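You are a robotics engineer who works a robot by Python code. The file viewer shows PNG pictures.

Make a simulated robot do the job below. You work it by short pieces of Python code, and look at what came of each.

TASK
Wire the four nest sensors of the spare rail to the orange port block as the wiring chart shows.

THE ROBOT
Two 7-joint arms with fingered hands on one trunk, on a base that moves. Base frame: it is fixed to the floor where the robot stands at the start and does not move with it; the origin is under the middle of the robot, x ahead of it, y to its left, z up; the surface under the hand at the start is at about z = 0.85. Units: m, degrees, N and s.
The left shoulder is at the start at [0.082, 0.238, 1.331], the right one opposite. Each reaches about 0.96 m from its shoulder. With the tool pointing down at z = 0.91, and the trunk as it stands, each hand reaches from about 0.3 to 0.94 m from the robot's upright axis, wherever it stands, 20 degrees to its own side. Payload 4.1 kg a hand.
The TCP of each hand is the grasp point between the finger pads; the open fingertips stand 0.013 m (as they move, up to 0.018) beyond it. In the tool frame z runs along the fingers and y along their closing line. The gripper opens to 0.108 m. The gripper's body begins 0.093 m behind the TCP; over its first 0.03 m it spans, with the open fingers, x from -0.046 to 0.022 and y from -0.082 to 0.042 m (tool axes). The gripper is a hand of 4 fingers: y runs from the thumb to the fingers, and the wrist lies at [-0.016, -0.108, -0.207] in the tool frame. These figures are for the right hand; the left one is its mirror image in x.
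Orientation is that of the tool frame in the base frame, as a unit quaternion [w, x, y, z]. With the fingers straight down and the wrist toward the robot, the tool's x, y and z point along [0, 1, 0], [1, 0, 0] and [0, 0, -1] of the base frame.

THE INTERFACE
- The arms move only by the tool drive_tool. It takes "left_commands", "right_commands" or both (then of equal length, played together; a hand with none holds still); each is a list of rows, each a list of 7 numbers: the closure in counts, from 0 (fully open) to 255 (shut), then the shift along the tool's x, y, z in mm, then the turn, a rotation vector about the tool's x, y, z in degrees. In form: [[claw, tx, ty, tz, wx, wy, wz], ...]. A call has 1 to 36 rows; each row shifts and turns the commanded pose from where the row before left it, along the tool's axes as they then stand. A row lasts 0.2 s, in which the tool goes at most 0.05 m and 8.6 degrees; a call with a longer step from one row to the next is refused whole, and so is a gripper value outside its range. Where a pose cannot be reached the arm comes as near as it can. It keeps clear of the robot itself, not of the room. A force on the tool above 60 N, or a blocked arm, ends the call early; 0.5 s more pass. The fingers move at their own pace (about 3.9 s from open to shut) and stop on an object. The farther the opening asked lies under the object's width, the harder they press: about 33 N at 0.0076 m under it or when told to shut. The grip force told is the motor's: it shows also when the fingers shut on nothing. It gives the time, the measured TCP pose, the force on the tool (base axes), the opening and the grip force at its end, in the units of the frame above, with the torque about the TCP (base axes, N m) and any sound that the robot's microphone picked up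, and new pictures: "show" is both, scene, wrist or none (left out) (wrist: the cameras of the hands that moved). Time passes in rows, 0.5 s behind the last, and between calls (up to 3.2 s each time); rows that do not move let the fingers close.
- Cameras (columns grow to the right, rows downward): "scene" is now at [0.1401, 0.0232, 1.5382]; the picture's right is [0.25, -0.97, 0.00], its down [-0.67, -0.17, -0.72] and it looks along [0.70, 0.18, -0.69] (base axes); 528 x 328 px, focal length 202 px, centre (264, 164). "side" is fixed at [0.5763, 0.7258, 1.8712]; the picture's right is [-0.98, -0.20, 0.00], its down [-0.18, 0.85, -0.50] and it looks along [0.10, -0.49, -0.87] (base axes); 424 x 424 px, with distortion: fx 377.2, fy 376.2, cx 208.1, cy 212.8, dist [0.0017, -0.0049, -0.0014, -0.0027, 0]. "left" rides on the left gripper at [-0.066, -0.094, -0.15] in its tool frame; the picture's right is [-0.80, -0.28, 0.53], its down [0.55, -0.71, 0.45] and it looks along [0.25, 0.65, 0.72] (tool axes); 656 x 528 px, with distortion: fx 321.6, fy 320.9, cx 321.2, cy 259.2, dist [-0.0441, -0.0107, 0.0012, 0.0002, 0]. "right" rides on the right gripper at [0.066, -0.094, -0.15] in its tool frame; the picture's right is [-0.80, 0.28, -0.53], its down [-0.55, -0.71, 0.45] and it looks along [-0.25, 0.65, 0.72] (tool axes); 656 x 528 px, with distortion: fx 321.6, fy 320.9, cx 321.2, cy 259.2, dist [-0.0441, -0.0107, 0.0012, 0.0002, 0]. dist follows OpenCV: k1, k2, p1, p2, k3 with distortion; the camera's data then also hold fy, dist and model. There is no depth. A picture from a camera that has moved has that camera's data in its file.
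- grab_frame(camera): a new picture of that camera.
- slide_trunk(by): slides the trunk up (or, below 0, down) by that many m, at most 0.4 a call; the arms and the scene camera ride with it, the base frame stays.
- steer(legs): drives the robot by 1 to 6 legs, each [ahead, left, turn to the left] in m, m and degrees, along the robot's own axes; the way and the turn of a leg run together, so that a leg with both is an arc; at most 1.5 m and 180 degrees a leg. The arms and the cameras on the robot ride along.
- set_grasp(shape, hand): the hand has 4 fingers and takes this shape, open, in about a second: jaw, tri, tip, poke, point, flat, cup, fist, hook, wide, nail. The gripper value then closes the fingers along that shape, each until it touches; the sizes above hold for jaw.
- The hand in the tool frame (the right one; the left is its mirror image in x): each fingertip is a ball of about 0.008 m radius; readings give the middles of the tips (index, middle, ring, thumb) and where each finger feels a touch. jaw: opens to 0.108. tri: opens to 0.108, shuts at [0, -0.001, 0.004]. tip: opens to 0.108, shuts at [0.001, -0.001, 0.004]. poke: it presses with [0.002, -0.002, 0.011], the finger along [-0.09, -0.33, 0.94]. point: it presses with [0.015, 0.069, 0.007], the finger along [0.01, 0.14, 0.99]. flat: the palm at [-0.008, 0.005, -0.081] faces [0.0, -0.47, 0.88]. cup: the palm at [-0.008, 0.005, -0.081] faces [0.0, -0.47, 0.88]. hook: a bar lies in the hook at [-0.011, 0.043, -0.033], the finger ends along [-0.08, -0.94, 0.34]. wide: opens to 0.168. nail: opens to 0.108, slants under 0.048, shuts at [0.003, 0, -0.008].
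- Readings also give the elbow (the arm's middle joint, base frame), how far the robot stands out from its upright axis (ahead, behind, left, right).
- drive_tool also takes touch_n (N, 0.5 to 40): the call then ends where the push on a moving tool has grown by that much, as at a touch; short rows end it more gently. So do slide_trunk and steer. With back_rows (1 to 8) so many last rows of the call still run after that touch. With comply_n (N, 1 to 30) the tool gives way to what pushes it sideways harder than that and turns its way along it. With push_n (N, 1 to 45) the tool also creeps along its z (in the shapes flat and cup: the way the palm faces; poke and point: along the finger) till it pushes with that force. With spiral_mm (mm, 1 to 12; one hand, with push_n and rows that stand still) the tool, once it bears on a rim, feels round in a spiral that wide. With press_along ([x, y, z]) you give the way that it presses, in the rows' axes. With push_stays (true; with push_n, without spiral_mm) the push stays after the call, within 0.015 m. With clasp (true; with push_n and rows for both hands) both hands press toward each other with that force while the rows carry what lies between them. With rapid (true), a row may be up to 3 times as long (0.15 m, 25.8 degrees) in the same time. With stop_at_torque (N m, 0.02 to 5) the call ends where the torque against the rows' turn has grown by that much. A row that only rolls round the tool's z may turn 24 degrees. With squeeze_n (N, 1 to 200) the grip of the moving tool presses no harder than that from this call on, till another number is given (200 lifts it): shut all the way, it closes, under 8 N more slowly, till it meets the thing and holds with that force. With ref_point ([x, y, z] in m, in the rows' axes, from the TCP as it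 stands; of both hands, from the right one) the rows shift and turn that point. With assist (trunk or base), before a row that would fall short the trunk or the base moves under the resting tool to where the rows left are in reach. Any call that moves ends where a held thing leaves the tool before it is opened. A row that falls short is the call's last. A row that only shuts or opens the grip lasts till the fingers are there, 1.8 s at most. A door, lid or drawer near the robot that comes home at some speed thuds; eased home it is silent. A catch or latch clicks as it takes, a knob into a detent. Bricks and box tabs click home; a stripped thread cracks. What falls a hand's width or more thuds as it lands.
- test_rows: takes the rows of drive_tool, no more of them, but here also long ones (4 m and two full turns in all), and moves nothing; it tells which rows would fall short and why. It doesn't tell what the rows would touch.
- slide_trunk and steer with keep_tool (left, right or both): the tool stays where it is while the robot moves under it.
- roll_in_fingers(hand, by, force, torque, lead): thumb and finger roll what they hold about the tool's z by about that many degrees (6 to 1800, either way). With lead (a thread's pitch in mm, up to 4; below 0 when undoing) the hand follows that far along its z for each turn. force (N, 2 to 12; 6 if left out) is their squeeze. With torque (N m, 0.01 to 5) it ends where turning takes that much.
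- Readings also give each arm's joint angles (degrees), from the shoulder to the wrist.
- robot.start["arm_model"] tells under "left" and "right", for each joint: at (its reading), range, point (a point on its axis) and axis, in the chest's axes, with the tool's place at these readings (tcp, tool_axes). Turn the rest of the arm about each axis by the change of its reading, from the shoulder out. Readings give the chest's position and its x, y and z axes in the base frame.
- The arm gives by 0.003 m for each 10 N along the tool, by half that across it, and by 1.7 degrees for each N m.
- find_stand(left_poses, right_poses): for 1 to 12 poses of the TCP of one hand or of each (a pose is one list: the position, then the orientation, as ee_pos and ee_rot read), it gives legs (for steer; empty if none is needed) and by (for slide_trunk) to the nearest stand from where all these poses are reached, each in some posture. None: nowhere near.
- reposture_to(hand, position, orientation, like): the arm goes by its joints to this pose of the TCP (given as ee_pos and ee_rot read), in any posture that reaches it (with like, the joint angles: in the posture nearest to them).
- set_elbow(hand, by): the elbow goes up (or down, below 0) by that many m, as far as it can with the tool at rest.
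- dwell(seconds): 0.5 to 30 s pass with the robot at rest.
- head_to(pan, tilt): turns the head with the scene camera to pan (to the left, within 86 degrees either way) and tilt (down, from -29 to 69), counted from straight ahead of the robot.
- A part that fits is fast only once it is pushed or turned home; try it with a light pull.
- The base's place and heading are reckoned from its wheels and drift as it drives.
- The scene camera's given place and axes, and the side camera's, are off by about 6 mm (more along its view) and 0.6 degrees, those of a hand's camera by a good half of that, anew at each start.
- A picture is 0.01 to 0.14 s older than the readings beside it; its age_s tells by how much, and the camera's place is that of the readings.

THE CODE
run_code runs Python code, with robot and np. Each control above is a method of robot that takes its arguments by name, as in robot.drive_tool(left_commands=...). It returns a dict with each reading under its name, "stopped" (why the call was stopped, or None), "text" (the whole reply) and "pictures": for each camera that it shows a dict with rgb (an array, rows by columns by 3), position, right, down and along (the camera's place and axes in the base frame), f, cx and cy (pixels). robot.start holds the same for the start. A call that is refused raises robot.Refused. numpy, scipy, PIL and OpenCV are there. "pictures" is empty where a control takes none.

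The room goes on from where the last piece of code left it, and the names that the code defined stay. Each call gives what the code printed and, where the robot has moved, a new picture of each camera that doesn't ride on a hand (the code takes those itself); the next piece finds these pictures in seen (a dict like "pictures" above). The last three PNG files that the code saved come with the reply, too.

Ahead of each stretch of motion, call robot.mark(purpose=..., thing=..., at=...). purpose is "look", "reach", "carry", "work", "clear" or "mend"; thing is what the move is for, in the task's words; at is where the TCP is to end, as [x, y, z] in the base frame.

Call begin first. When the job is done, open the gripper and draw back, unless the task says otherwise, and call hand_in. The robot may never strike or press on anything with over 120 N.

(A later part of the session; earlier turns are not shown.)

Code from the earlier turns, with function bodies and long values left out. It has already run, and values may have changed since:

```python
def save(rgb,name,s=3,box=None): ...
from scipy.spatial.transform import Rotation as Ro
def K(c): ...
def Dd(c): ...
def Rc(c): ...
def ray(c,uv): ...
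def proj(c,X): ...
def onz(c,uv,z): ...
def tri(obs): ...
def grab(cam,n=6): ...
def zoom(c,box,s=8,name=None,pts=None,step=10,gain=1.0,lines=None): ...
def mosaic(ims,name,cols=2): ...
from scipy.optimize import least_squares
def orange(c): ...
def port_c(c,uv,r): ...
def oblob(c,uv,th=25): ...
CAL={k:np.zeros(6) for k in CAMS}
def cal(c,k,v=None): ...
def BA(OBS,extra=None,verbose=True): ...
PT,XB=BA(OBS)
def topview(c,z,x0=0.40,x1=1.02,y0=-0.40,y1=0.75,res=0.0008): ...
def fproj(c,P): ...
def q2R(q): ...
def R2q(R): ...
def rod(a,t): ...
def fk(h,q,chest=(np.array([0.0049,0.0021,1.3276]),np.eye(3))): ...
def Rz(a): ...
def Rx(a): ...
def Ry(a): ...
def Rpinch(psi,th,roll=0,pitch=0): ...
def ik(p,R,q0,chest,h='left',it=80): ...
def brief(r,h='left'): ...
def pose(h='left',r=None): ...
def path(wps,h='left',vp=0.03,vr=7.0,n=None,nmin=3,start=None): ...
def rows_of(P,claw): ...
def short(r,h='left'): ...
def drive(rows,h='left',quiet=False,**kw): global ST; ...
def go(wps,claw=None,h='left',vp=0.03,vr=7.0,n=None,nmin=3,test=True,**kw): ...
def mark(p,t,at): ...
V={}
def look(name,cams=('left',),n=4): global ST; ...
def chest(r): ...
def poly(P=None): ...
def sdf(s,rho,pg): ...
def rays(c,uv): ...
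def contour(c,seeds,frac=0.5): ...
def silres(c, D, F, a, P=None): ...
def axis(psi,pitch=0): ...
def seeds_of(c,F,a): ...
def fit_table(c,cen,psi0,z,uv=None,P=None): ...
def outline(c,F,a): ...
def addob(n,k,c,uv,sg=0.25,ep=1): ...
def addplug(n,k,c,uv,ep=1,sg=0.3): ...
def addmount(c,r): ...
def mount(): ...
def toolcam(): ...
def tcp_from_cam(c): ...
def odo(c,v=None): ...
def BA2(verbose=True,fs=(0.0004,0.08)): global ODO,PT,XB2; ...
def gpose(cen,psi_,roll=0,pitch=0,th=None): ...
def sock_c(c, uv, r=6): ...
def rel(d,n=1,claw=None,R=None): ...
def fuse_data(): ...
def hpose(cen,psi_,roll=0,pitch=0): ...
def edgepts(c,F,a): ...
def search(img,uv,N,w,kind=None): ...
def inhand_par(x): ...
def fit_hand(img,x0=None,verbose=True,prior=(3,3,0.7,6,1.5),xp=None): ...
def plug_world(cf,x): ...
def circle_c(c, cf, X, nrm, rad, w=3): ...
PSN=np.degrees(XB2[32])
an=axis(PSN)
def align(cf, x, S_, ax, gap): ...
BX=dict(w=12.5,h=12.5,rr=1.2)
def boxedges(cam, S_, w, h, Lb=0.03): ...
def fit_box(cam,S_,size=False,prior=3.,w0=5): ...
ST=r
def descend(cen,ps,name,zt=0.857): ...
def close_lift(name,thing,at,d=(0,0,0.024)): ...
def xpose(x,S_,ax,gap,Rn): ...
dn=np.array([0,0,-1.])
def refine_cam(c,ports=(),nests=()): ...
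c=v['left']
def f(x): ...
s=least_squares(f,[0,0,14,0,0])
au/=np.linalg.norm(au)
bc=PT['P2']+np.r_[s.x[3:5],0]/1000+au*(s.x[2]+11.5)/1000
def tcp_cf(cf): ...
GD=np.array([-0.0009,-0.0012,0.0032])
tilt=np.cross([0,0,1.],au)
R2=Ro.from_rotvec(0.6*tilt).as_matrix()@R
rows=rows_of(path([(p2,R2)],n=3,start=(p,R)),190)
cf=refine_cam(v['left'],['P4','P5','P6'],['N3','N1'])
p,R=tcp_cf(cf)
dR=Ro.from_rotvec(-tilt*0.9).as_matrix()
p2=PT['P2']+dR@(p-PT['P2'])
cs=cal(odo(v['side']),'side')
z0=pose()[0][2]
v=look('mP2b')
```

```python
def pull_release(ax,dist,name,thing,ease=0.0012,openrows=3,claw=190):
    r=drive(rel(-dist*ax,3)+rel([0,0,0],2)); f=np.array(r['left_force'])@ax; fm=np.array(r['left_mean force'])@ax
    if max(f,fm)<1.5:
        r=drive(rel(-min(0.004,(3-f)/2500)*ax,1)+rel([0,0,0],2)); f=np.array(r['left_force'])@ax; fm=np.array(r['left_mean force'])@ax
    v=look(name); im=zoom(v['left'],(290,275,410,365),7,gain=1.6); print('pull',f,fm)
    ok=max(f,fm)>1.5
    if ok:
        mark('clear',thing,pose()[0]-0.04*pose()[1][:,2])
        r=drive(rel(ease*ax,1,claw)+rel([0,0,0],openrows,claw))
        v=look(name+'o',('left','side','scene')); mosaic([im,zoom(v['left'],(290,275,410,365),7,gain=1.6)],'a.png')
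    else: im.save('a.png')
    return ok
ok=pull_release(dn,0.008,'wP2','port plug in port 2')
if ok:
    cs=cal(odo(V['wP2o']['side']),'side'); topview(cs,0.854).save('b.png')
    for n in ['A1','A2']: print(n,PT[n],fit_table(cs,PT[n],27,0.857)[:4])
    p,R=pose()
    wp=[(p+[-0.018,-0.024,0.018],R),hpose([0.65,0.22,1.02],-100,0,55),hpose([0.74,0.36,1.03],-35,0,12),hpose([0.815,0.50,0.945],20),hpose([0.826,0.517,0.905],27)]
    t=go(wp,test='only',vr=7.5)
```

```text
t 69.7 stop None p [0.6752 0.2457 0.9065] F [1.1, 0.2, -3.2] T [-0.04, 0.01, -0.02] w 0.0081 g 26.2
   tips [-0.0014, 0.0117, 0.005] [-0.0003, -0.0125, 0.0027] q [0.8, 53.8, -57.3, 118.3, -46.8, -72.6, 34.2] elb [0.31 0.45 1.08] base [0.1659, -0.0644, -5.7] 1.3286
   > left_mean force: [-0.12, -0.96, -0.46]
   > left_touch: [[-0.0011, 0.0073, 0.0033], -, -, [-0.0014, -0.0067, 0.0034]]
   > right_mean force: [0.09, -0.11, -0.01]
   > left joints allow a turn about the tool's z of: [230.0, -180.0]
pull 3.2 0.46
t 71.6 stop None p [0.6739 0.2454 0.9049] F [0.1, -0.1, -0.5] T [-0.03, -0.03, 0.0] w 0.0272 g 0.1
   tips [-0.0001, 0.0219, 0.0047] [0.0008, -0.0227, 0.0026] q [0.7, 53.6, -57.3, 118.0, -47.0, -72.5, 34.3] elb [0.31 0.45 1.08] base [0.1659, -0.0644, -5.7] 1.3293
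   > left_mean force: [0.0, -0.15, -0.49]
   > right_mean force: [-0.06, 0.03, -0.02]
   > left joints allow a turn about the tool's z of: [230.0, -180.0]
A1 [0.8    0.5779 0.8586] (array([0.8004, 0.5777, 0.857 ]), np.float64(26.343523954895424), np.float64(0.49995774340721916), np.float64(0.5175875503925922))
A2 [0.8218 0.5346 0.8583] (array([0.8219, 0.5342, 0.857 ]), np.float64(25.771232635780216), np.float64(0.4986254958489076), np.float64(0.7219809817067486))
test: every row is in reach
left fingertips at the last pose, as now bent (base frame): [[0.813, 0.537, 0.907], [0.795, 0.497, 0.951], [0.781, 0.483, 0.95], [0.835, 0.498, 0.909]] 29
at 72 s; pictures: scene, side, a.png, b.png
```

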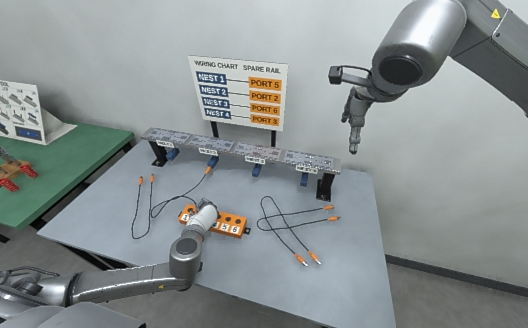

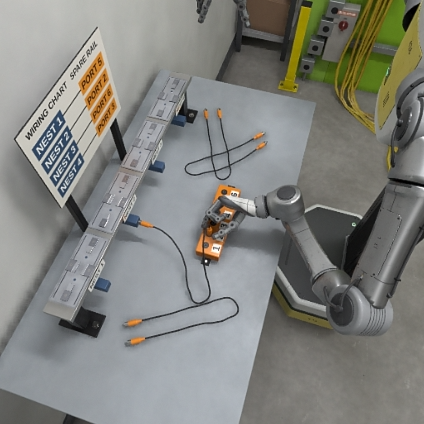

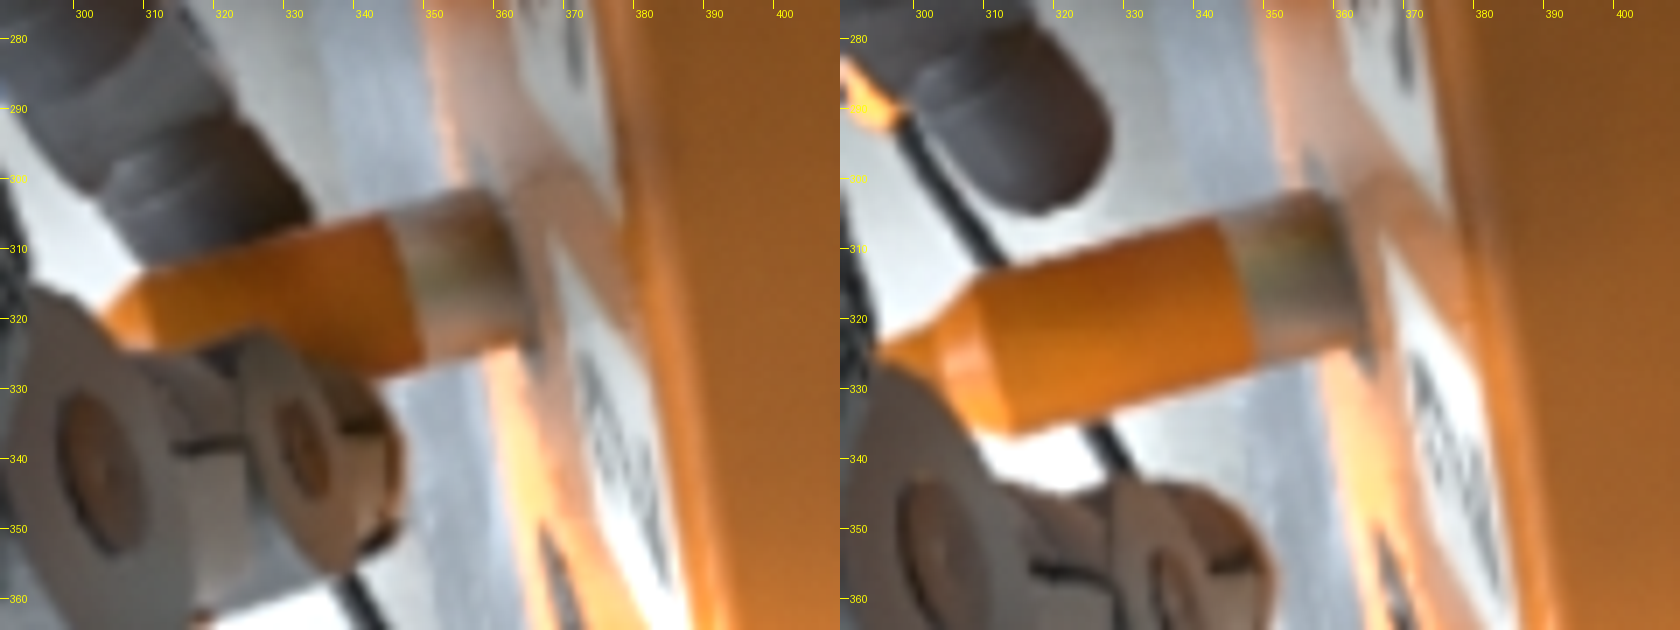

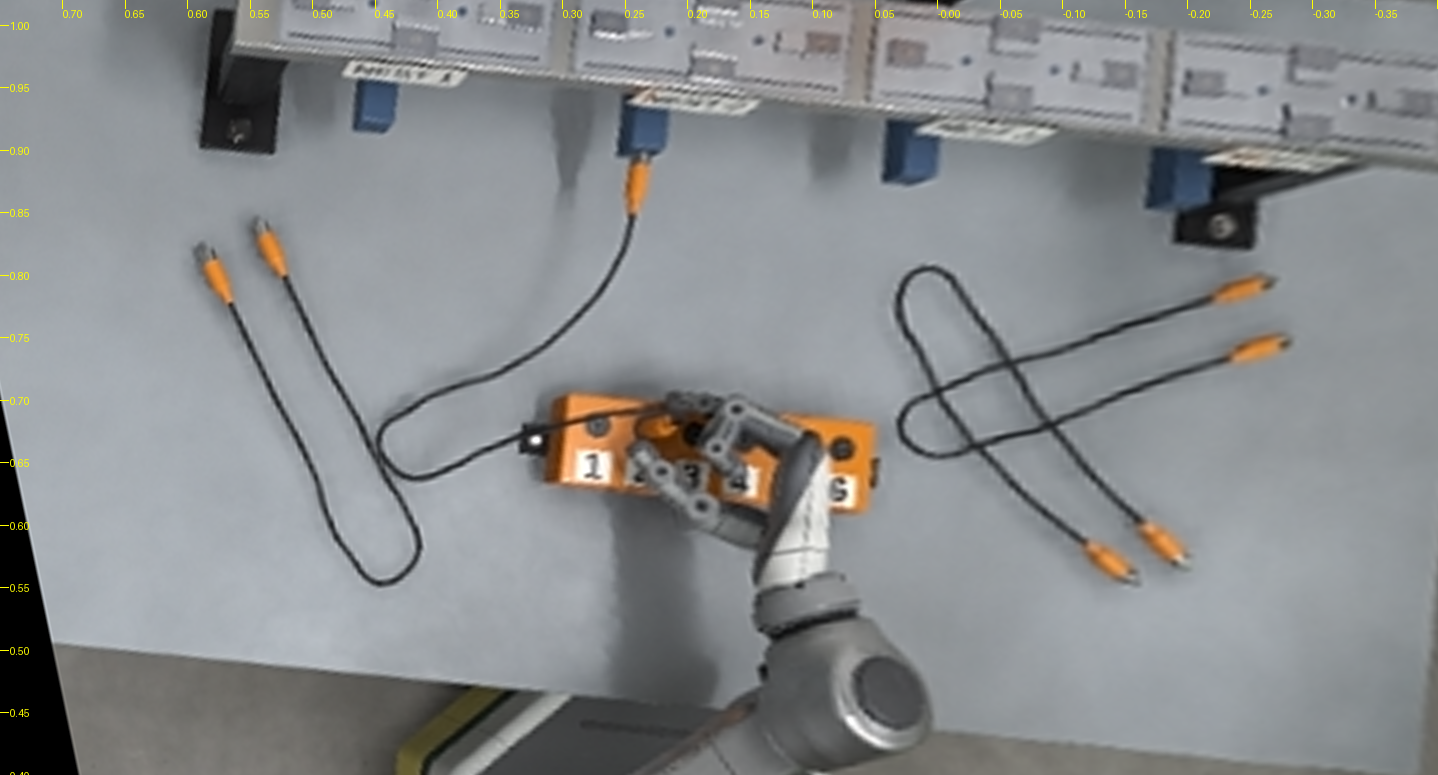

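```python
mark('reach','sensor plug of the cable for nest 1',hpose([0.8219,0.5342,0.857],26)[0])
r=go(wp,test=False,vr=7.5)
v=look('hA2',('left','side','scene')); c=v['left']; addmount(c,ST); save(c['rgb'],'a.png',2)
cl=cal(c,'left')
for n in ['A1','A2']:
    try: print(n,fit_table(cl,PT[n],27,0.857)[:4])
    except Exception as e: print(n,'hidden')
```

```text
t 77.9 stop None p [0.8214 0.5172 0.9121] F [0.8, 0.0, 0.4] T [-0.04, 0.02, -0.02] w 0.0271 g 0.0
   tips [-0.0001, 0.0219, 0.0047] [0.0008, -0.0227, 0.0026] q [24.5, 17.0, 20.2, 72.9, -35.2, -87.8, 116.9] elb [0.47 0.25 1.01] base [0.1659, -0.0644, -5.7] 1.3285
   > left joints allow a turn about the tool's z of: [360.0, -100.0]
A1 (array([0.8  , 0.577, 0.857]), np.float64(27.027647437802756), np.float64(-0.10728244154932001), np.float64(0.5210671459000619))
A2 (array([0.8217, 0.5339, 0.857 ]), np.float64(25.99029255460939), np.float64(-0.11993566991619176), np.float64(0.20874985910505195))
at 78 s; pictures: scene, side, a.png
```

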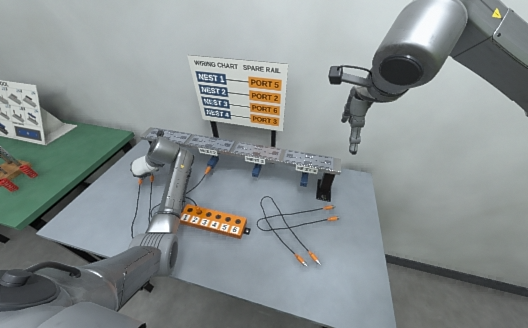

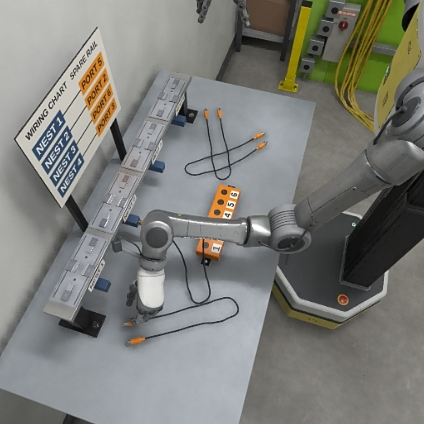

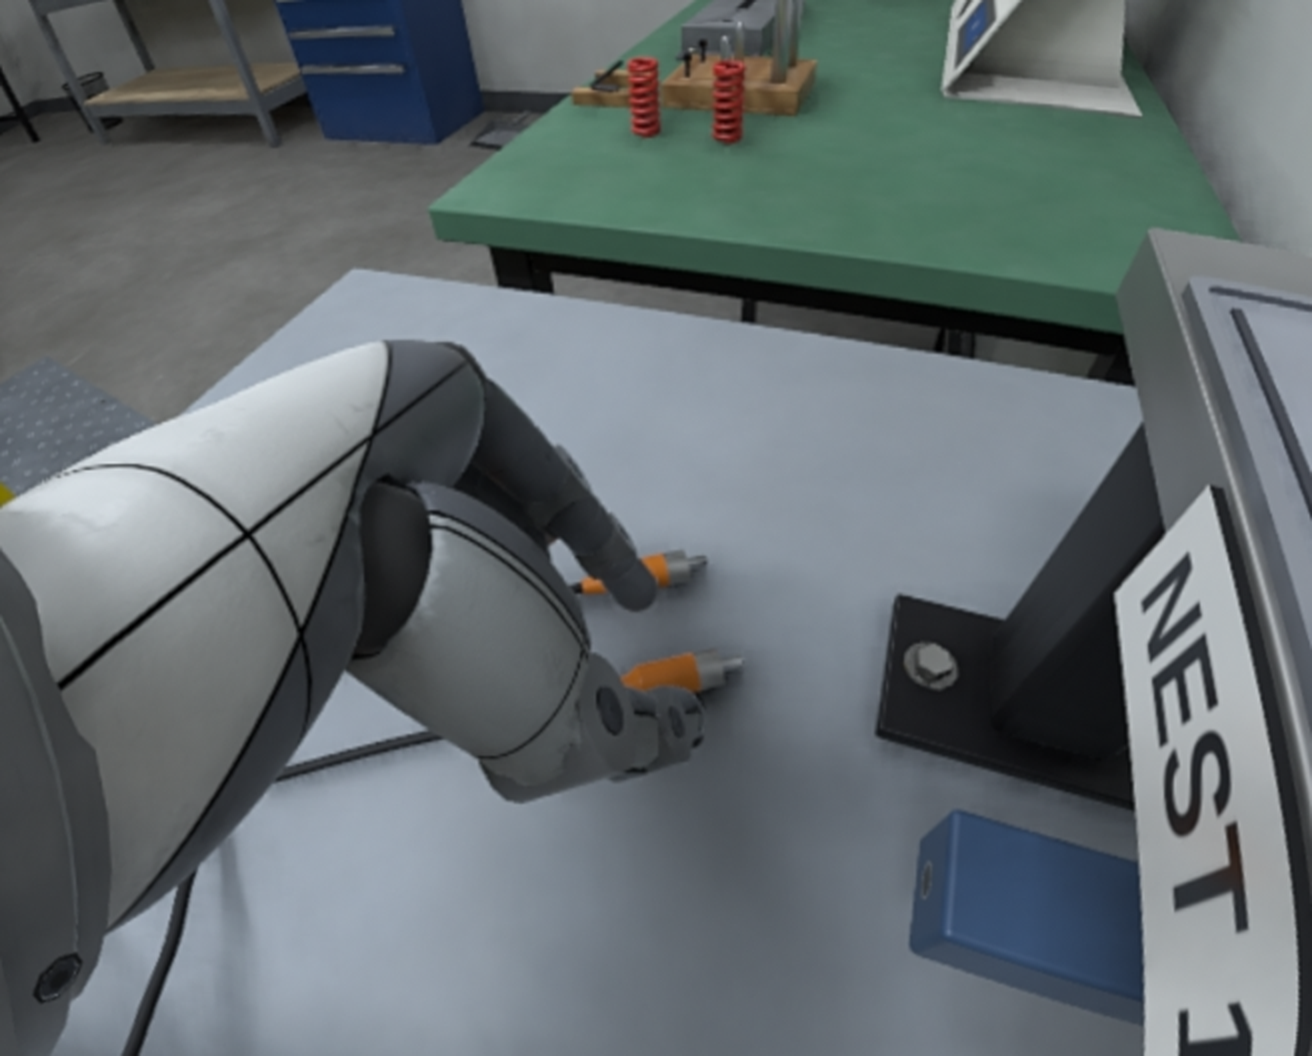

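```python
addplug('A2','left',c,(335,337)); uv,x,e=circle_c(c,cl,PT['N1'],an,4.1,w=1.5); print('N1',uv,x,e,proj(cl,PT['N1'])); addob('N1','left',c,(463.3,440),0.5)
def close_lift(name,thing,at,d=(0,0,0.024),sq=16):
    r=drive([[255,0,0,0,0,0,0]]*2,squeeze_n=sq)
    assert 0.004<r['left_width']<0.011 and r['left_grip_force']>8
    mark('carry',thing,at)
    r=drive(rel([0,0,0.004],1)+rel(d,2),quiet=True)
    v=look(name); c=v['left']; addmount(c,ST)
    x,im=fit_hand(c['rgb'],prior=(3,3,0.1,6,0.3),xp=(0,-1,0,0,0)); v['x']=x; print('w',r['left_width'],r['stopped'],r.get('left_touch'))
    return x,im,(r['left_width']>0.004 and abs(x[0])<4 and abs(x[1])<3 and abs(x[3])<8)
x,im=descend(np.array([0.8218,0.534]),26,'tA2'); ims=[im]
if abs(x[0])<2.5 and abs(x[1])<2.5 and ST.get('left_touch'):
    XH,im,ok=close_lift('lA2','sensor plug to nest 1',hpose(PT['N1']-0.0195*an,PSN,10)[0],(0.002,-0.004,0.022)); ims.append(im)
    if ok:
        Rn=hpose([0,0,0],PSN,10)[1]
        wp=[xpose(XH,PT['N1']+[0,0.004,0],an,0.026,Rn),xpose(XH,PT['N1'],an,0.011,Rn)]
        t=go(wp,test='only',vp=0.018,vr=6)
        if 'every row' in t['text']:
            r=go(wp,test=False,vp=0.018,vr=6)
            v=look('pN1',('left','scene','side')); c=v['left']; addmount(c,ST)
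            x,im=fit_hand(c['rgb'],XH,prior=(3,3,0.1,6,0.3)); ims.append(im)
            cc=cal(c,'left'); zoom(cc,(0,0,656,528),2,'b.png',step=50,pts=fproj(cc,[PT['N1']]))
mosaic(ims,'a.png',2)
```

```text
A2 left [0.8218 0.5332 0.8583] 26.3 -0.13 0.23
N1 [463.1098 437.654 ] [-1.4832  0.0657  3.3589] 0.3011859601026079 [[464.055  437.1785]]
t 80.4 stop None p [0.8197 0.5341 0.8641] F [-0.4, 0.3, 1.5] T [-0.04, 0.0, 0.0] w 0.0272 g 0.1
   tips [-0.0001, 0.0219, 0.0047] [0.0008, -0.0227, 0.0026] q [23.4, 17.7, 20.2, 64.9, -35.2, -80.4, 121.6] elb [0.46 0.26 1.01] base [0.1659, -0.0644, -5.7] 1.3285
   > left_touch: [-, -, -, [0.0074, -0.0244, 0.0119]]
   > left joints allow a turn about the tool's z of: [360.0, -90.0]
target [0.818  0.5342 0.8634] cam tcp [0.8175 0.5332 0.8638] plug off (along,left mm, yaw) [ 0.2419 -1.5033 -2.8902]
t 82.1 stop None p [0.8199 0.5345 0.8637] F [-0.4, 0.5, 1.3] T [0.03, -0.01, 0.02] w 0.0084 g 7.5
   tips [-0.0025, 0.0091, 0.0042] [0.0003, -0.0153, 0.0029] q [23.5, 17.7, 20.2, 64.8, -35.2, -80.4, 121.6] elb [0.46 0.26 1.01] base [0.1659, -0.0644, -5.7] 1.3285
   > left_mean force: [-0.07, 0.03, 1.61]
   > left_touch: [[-0.0003, 0.0042, 0.0056], -, -, [-0.0005, -0.0093, 0.0051]]
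   > right_mean force: [-0.25, -0.09, 0.15]
   > left joints allow a turn about the tool's z of: [360.0, -90.0]
Traceback (most recent call last):
  File "code48", line 13, in <module>
    XH,im,ok=close_lift('lA2','sensor plug to nest 1',hpose(PT['N1']-0.0195*an,PSN,10)[0],(0.002,-0.004,0.022)); ims.append(im)
             ~~~~~~~~~~^^^^^^^^^^^^^^^^^^^^^^^^^^^^^^^^^^^^^^^^^^^^^^^^^^^^^^^^^^^^^^^^^^^^^^^^^^^^^^^^^^^^^^^^
  File "code48", line 5, in close_lift
    assert 0.004<r['left_width']<0.011 and r['left_grip_force']>8
           ^^^^^^^^^^^^^^^^^^^^^^^^^^^^^^^^^^^^^^^^^^^^^^^^^^^^^^
AssertionError
at 82 s; pictures: scene, side
```

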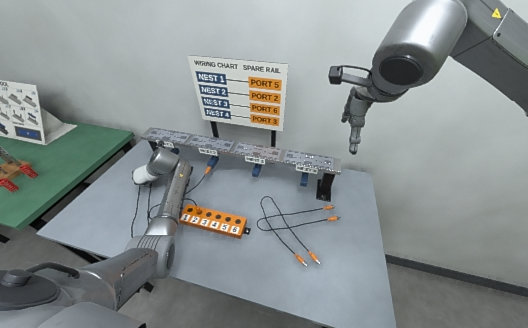

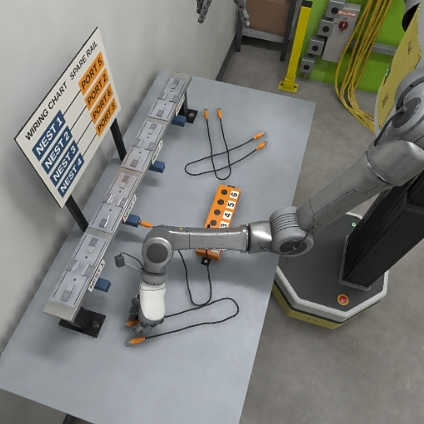

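```python
def lift(name,thing,at,d=(0,0,0.024)):
    mark('carry',thing,at)
    r=drive(rel([0,0,0.004],1)+rel(d,2),quiet=True)
    v=look(name); c=v['left']; addmount(c,ST)
    x,im=fit_hand(c['rgb'],prior=(3,3,0.1,6,0.3),xp=(0,-1,0,0,0)); v['x']=x; print('w',r['left_width'],'g',r['left_grip_force'],r['stopped'],r.get('left_touch'))
    return x,im,(r['left_width']>0.004 and abs(x[0])<4 and abs(x[1])<3.5 and abs(x[3])<8)
def close_lift(name,thing,at,d=(0,0,0.024),sq=16):
    r=drive([[255,0,0,0,0,0,0]]*2,squeeze_n=sq)
    assert 0.004<r['left_width']<0.011 and r['left_grip_force']>5
    return lift(name,thing,at,d)
XH,im,ok=lift('lA2','sensor plug to nest 1',hpose(PT['N1']-0.0195*an,PSN,10)[0],(0.002,-0.004,0.022)); ims.append(im)
if ok:
    Rn=hpose([0,0,0],PSN,10)[1]
    wp=[xpose(XH,PT['N1']+[0,0.004,0],an,0.026,Rn),xpose(XH,PT['N1'],an,0.011,Rn)]
    t=go(wp,test='only',vp=0.018,vr=6)
    if 'every row' in t['text']:
        r=go(wp,test=False,vp=0.018,vr=6)
        v=look('pN1',('left','scene','side')); c=v['left']; addmount(c,ST)
        x,im=fit_hand(c['rgb'],XH,prior=(3,3,0.1,6,0.3)); ims.append(im)
        cc=cal(c,'left'); zoom(cc,(0,0,656,528),2,'b.png',step=50,pts=fproj(cc,[PT['N1']]))
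mosaic(ims,'a.png',2)
```

```text
in hand (along,left,up mm; yaw,pitch deg) [ 0.23 -1.44  0.01 -1.37 -0.04] score 22.0 res by kind [np.float64(0.73), np.float64(0.22), np.float64(0.25), np.float64(-0.02), np.float64(0.26), np.float64(0.79)]
w 0.0084 g 7.5 None [[0.0003, 0.0043, 0.0062], None, None, [-0.0004, -0.0088, 0.0049]]
test: every row is in reach
left fingertips at the last pose, as now bent (base frame): [[0.858, 0.487, 0.92], [0.815, 0.487, 0.975], [0.795, 0.485, 0.973], [0.855, 0.464, 0.925]] 9
t 85.4 stop None p [0.8534 0.4788 0.9237] F [-0.3, 0.6, 0.6] T [-0.05, 0.0, -0.04] w 0.0085 g 7.0
   tips [-0.0002, 0.0102, 0.0051] [0.0004, -0.0137, 0.003] q [20.8, 20.1, 21.4, 84.7, -9.9, -81.2, 88.3] elb [0.44 0.28 1.01] base [0.1659, -0.0644, -5.7] 1.3276
   > left_touch: [[0.0, 0.0056, 0.0054], -, -, [0.0, -0.0082, 0.0051]]
   > left joints allow a turn about the tool's z of: [100.0, -120.0]
in hand (along,left,up mm; yaw,pitch deg) [-0.07 -0.62  0.   -0.73  0.01] score 23.0 res by kind [np.float64(0.51), np.float64(-0.62), np.float64(0.25), np.float64(-0.04), np.float64(0.14), np.float64(-1.27)]
at 86 s; pictures: scene, side, b.png, a.png
```

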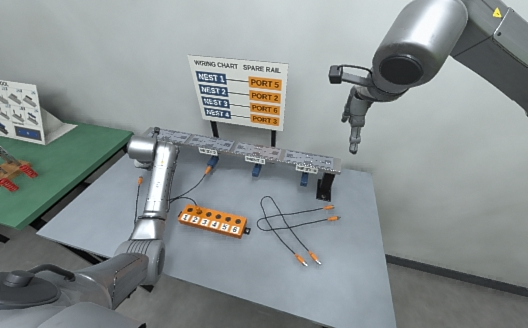

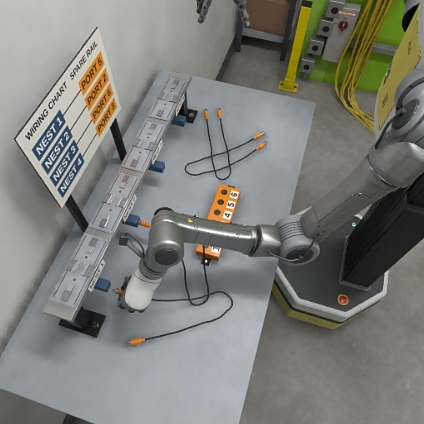

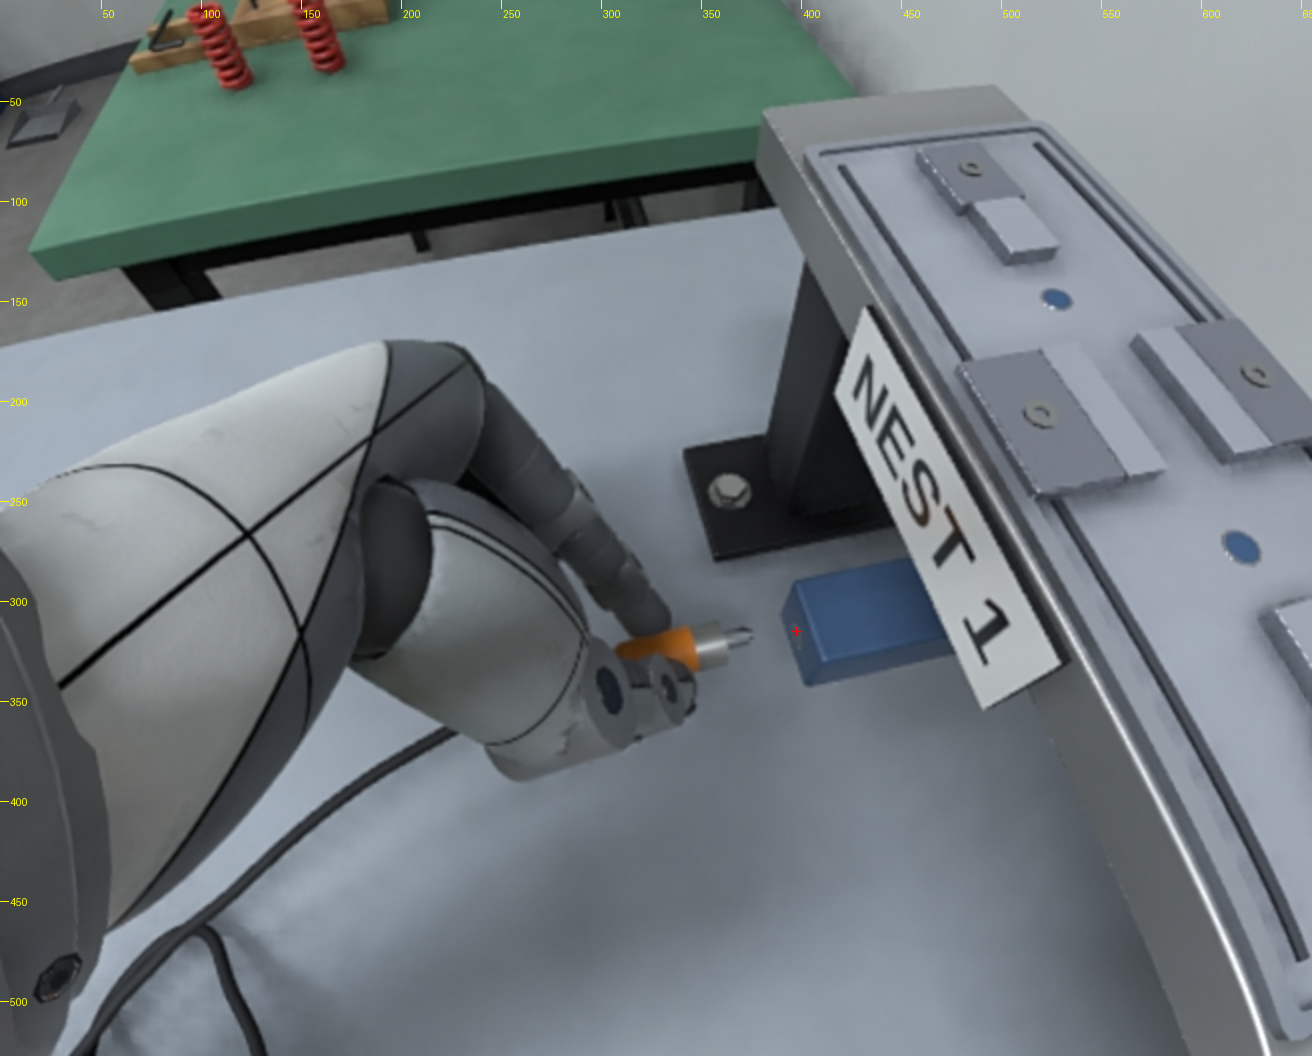

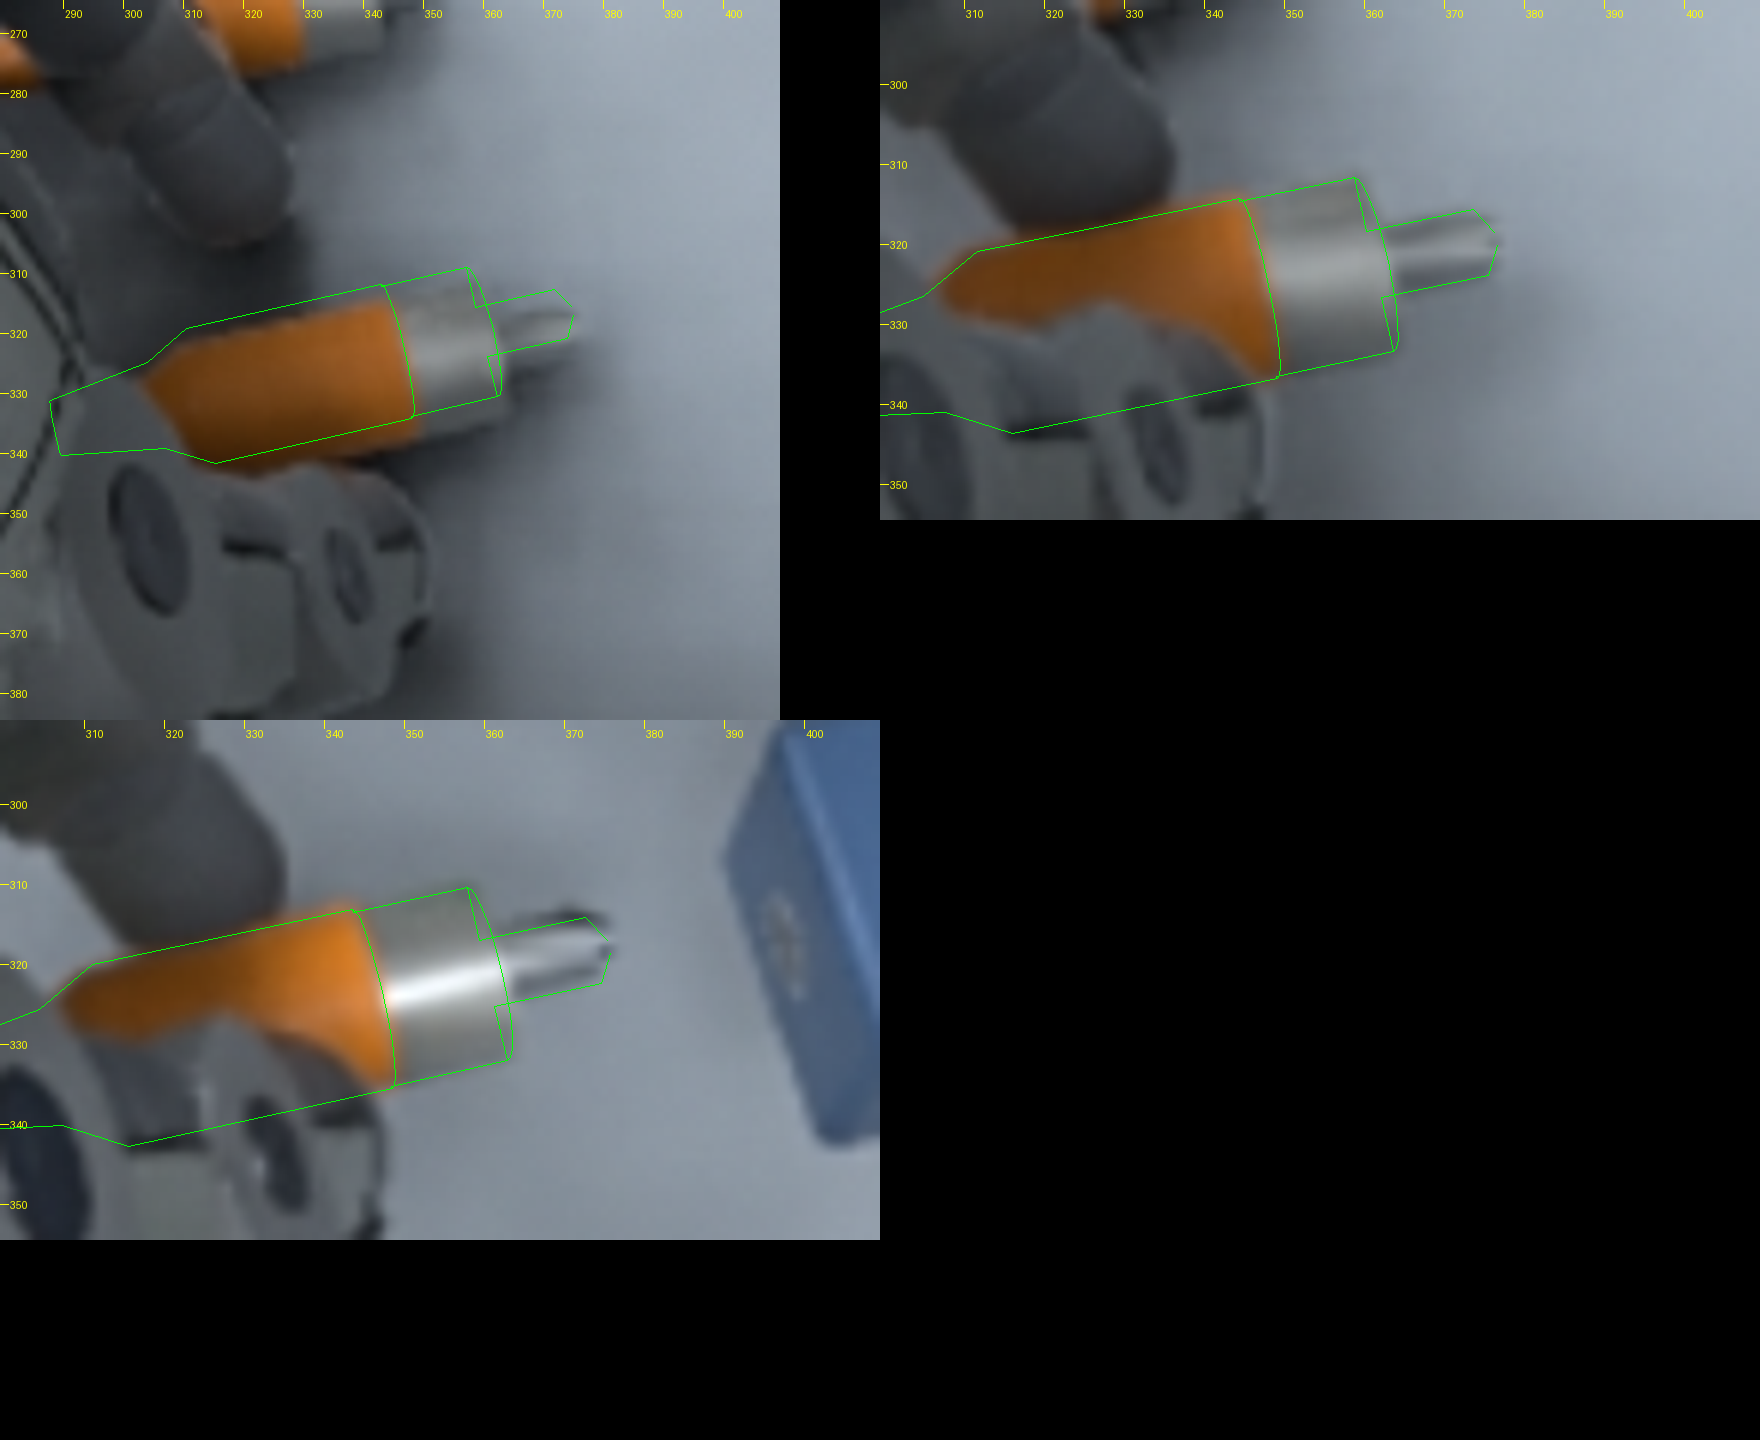

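```python
BA2(False,fs=(0.0009,0.06)); PSN=np.degrees(XB2[32]); an=axis(PSN); left_=Rz(PSN)@np.array([0,1.,0])
BX.update(w=12.77,h=13.0)
def fused_cam(v):
    c=dict(v['left']); pc,R=tcp_from_cam(c); c['position']=c['position']+0.5*(pose('left',v['st'])[0]-pc); return cal(c,'left')
def nest_err(v,n,x,show=True):
    cf=fused_cam(v); Fw,aw=plug_world(cf,x); tip=Fw+0.0184*aw
    for pr in (0.01,10):
        S2,xx,dd,e,uv=fit_box(cf,PT[n],prior=pr); print('box prior',pr,'shift',xx[:3],'depth',round(dd,2),'res',round(e,2),'tip err',Rz(PSN).T@(tip-S2)*1000)
    S2,xx,dd,e,uv=fit_box(cf,PT[n],prior=0.01)
    print('axis',Rz(PSN).T@aw)
    if show:
        cs=cal(odo(v['side']),'side'); u0,v0=np.round(proj(cs,PT[n])[0]).astype(int); bx=(u0-12,v0-12,u0+26,v0+16)
        mosaic([zoom(cs,bx,18,gain=1.3,lines=outline(cs,Fw-(S2-PT[n]),aw),pts=fproj(cs,PT[n])),zoom(cs,bx,18,gain=1.3),zoom(cf,(325,275,435,355),6,gain=1.5,pts=np.r_[uv,fproj(cf,[S2,S2-0.012*an])],lines=outline(cf,Fw,aw))],'b.png')
    return cf,S2
xB,_=fit_hand(V['lB1']['left']['rgb'],prior=(3,3,0.1,6,0.3))
for k in ['pN2','qN2','iN2c','jN2']: print(k); nest_err(V[k],'N2',xB,False)
XH,im=fit_hand(V['pN1']['left']['rgb'],[0,-0.8,0,1,-1],prior=(3,3,0.1,6,0.3),xp=(0,0,0,0,-1.5))
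cf,S2=nest_err(V['pN1'],'N1',XH)
```

```text
in hand (along,left,up mm; yaw,pitch deg) [-0.08  0.18  0.01 -1.74 -0.06] score 27.9 res by kind [np.float64(0.55), np.float64(0.36), np.float64(-0.01), np.float64(0.01), np.float64(0.07), np.float64(0.43)]
pN2
box prior 0.01 shift [ 1.2642 -0.2151  0.3634] depth 0.0 res 0.06 tip err [-15.4439  -2.8302  -3.6958]
box prior 10 shift [ 1.4298 -0.0508 -0.1482] depth 0.56 res 0.05 tip err [-15.5924  -3.0103  -3.1842]
axis [ 0.9997 -0.0239  0.0022]
qN2
box prior 0.01 shift [ 2.0738 -0.4841  0.3942] depth -0.0 res 0.14 tip err [-2.9852 -0.1681 -1.3294]
box prior 10 shift [ 1.9096 -0.6832  1.0724] depth -0.73 res 0.09 tip err [-2.8417  0.0464 -2.0077]
axis [ 0.9999 -0.0129  0.0033]
iN2c
box prior 0.01 shift [ 0.2203 -0.0327  0.0452] depth -0.0 res 0.12 tip err [ 0.0109  1.1247 -1.8403]
box prior 10 shift [ 0.101  -0.1922  0.5777] depth -0.57 res 0.09 tip err [ 0.1138  1.2954 -2.3729]
axis [ 1.     -0.0046 -0.0008]
jN2
box prior 0.01 shift [ 0.8263 -0.2473  0.1261] depth -0.0 res 0.06 tip err [ 0.3408  0.0598 -0.1871]
box prior 10 shift [ 0.7471 -0.3556  0.4575] depth -0.36 res 0.06 tip err [ 0.4088  0.1755 -0.5185]
axis [ 1.     -0.0054  0.0007]
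in hand (along,left,up mm; yaw,pitch deg) [ 0.29 -0.58  0.   -1.34 -1.5 ] score 23.5 res by kind [np.float64(0.46), np.float64(-0.67), np.float64(0.28), np.float64(-0.01), np.float64(-0.02), np.float64(-0.06)]
box prior 0.01 shift [ 1.3256 -1.4978 -0.007 ] depth -0.0 res 0.12 tip err [-13.429    2.6878   0.3213]
box prior 10 shift [ 0.9297 -1.8549  1.3765] depth -1.48 res 0.08 tip err [-13.0707   3.0827  -1.0621]
axis [0.9997 0.0009 0.0228]
at 86 s; pictures: b.png
```

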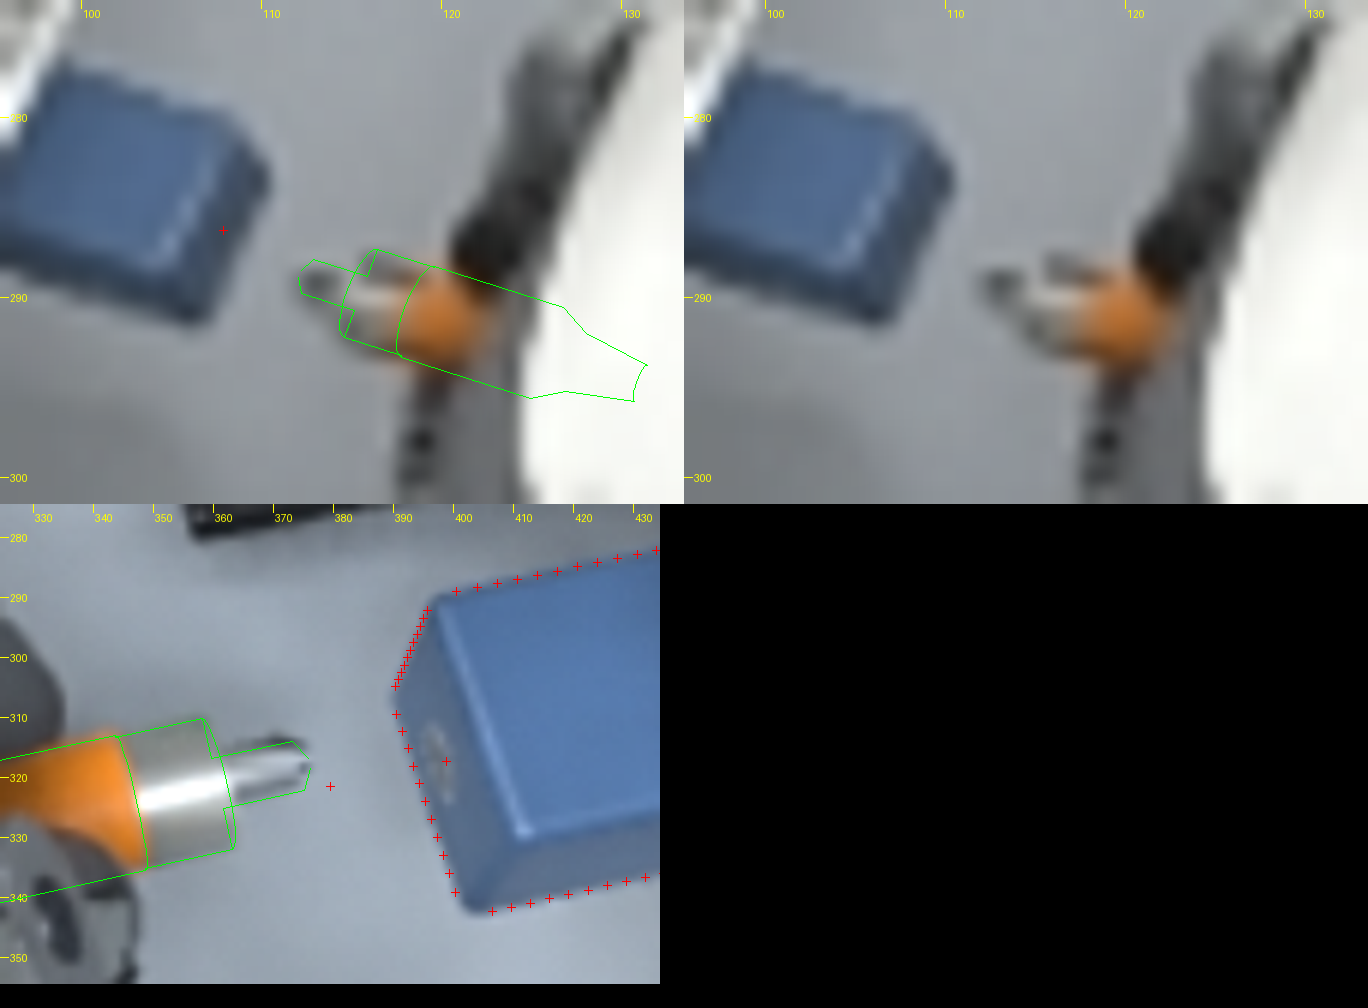

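```python
def nest_in(n,e0,thing):
    global XH
    r=drive(rel(Rz(PSN)@np.array([-e0[0]-3.0,-e0[1],-e0[2]])/1000,3),quiet=True)
    v=look('q'+n,('left','side')); addmount(v['left'],ST)
    cf,S2=nest_err(v,n,XH); Fw,aw=plug_world(cf,XH); S3=fit_box(cf,PT[n],prior=10)[0]
    e=Rz(PSN).T@(Fw+0.0184*aw-(S2+S3)/2)*1000; print('e',e)
    if np.hypot(e[1],e[2])>3: return False
    mark('work',thing,pose()[0]+(0.0095-e[0]/1000)*an)
    r=drive(rel(Rz(PSN)@np.array([0.7,-e[1],-e[2]])/1000,1)+rel((-e[0]+8.0)/1000*an,9),touch_n=5)
    v=look('i'+n,('left','side')); zoom(v['left'],(300,280,410,360),10,'a.png',gain=1.6)
XH=np.array([0.29,-0.6,0,-0.3,-1.5])
nest_in('N1',(-13.2,3.3,-0.5),'sensor plug into nest 1')
```

```text
box prior 0.01 shift [ 0.4983 -0.8105 -0.1227] depth -0.0 res 0.09 tip err [-1.8581 -1.2652  0.1728]
box prior 10 shift [ 0.3831 -0.9609  0.3689] depth -0.53 res 0.08 tip err [-1.7585 -1.1041 -0.3188]
axis [0.9997 0.0185 0.0186]
e [-1.8083 -1.1846 -0.073 ]
t 88.8 stop stopped in row 9 (left hand): the force on the tool changed by as much as was asked; the commanded pose now lies on the row's line, as far along as the tool got p [0.869  0.4747 0.9248] F [-0.6, -0.2, 0.1] T [-0.01, -0.02, -0.03] w 0.0055 g 6.3
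   tips [-0.0026, 0.0033, 0.0028] [-0.0016, -0.0097, 0.0027] q [22.6, 20.7, 20.1, 81.7, -10.1, -80.3, 89.7] elb [0.46 0.28 1.01] base [0.1659, -0.0644, -5.7] 1.3279
   > left joints allow a turn about the tool's z of: [100.0, -110.0]
   > stopped in row 9 (left hand): the force on the tool changed by as much as was asked; the commanded pose now lies on the row's line, as far along as the tool got
at 89 s; pictures: scene, side, b.png, a.png
```

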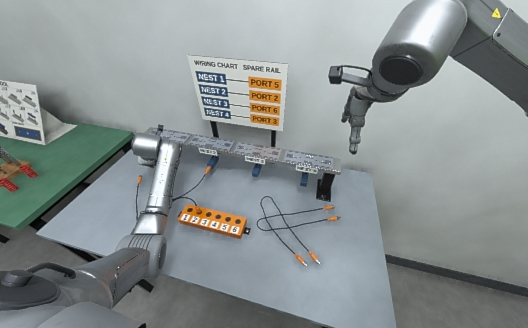

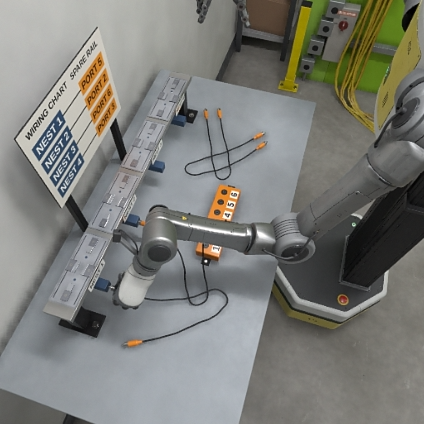

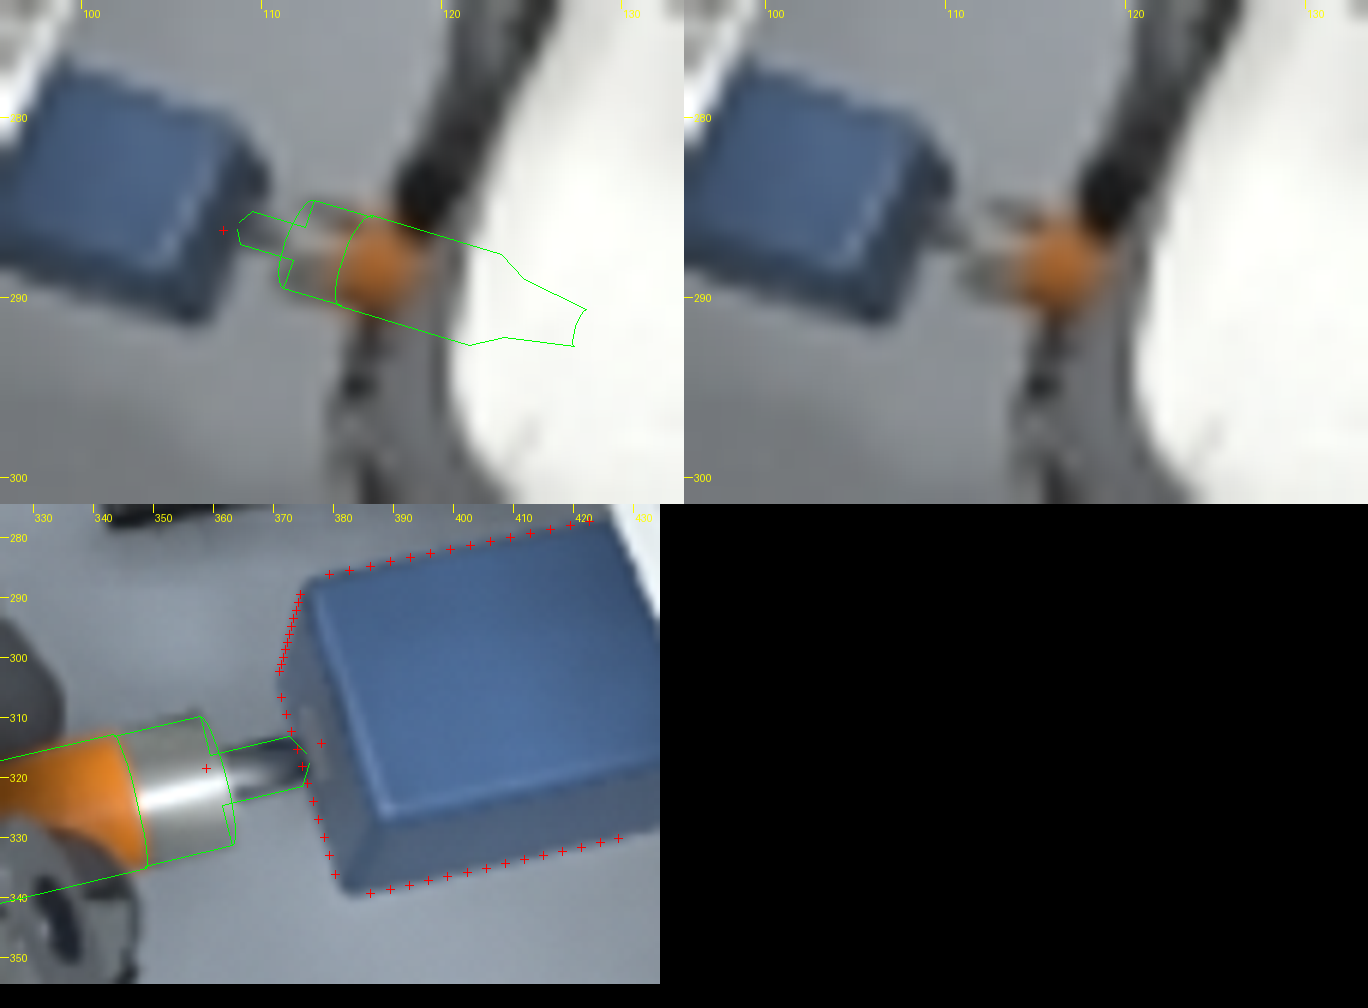

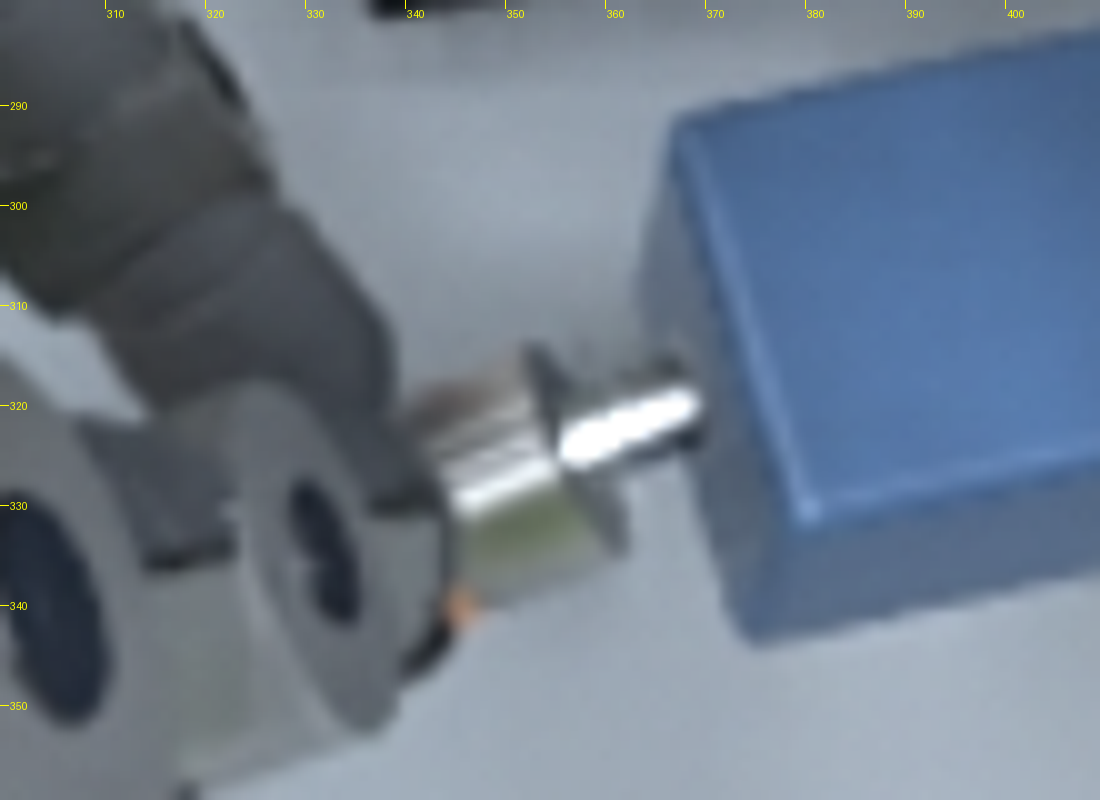

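```python
v=look('sN1',('left','side','scene'),6); save(v['left']['rgb'],'a.png',2)
cs=cal(odo(v['side']),'side'); cc=cal(v['scene'],'scene')
mosaic([zoom(cs,(90,265,170,355),8,gain=1.3),zoom(v['left'],(290,280,400,380),7,gain=1.7)],'b.png')
print(np.abs(v['left']['rgb']-V['iN1']['left']['rgb'])[300:350,330:380].mean())
```

```text
4.865666666666667
at 89 s; pictures: a.png, b.png
```

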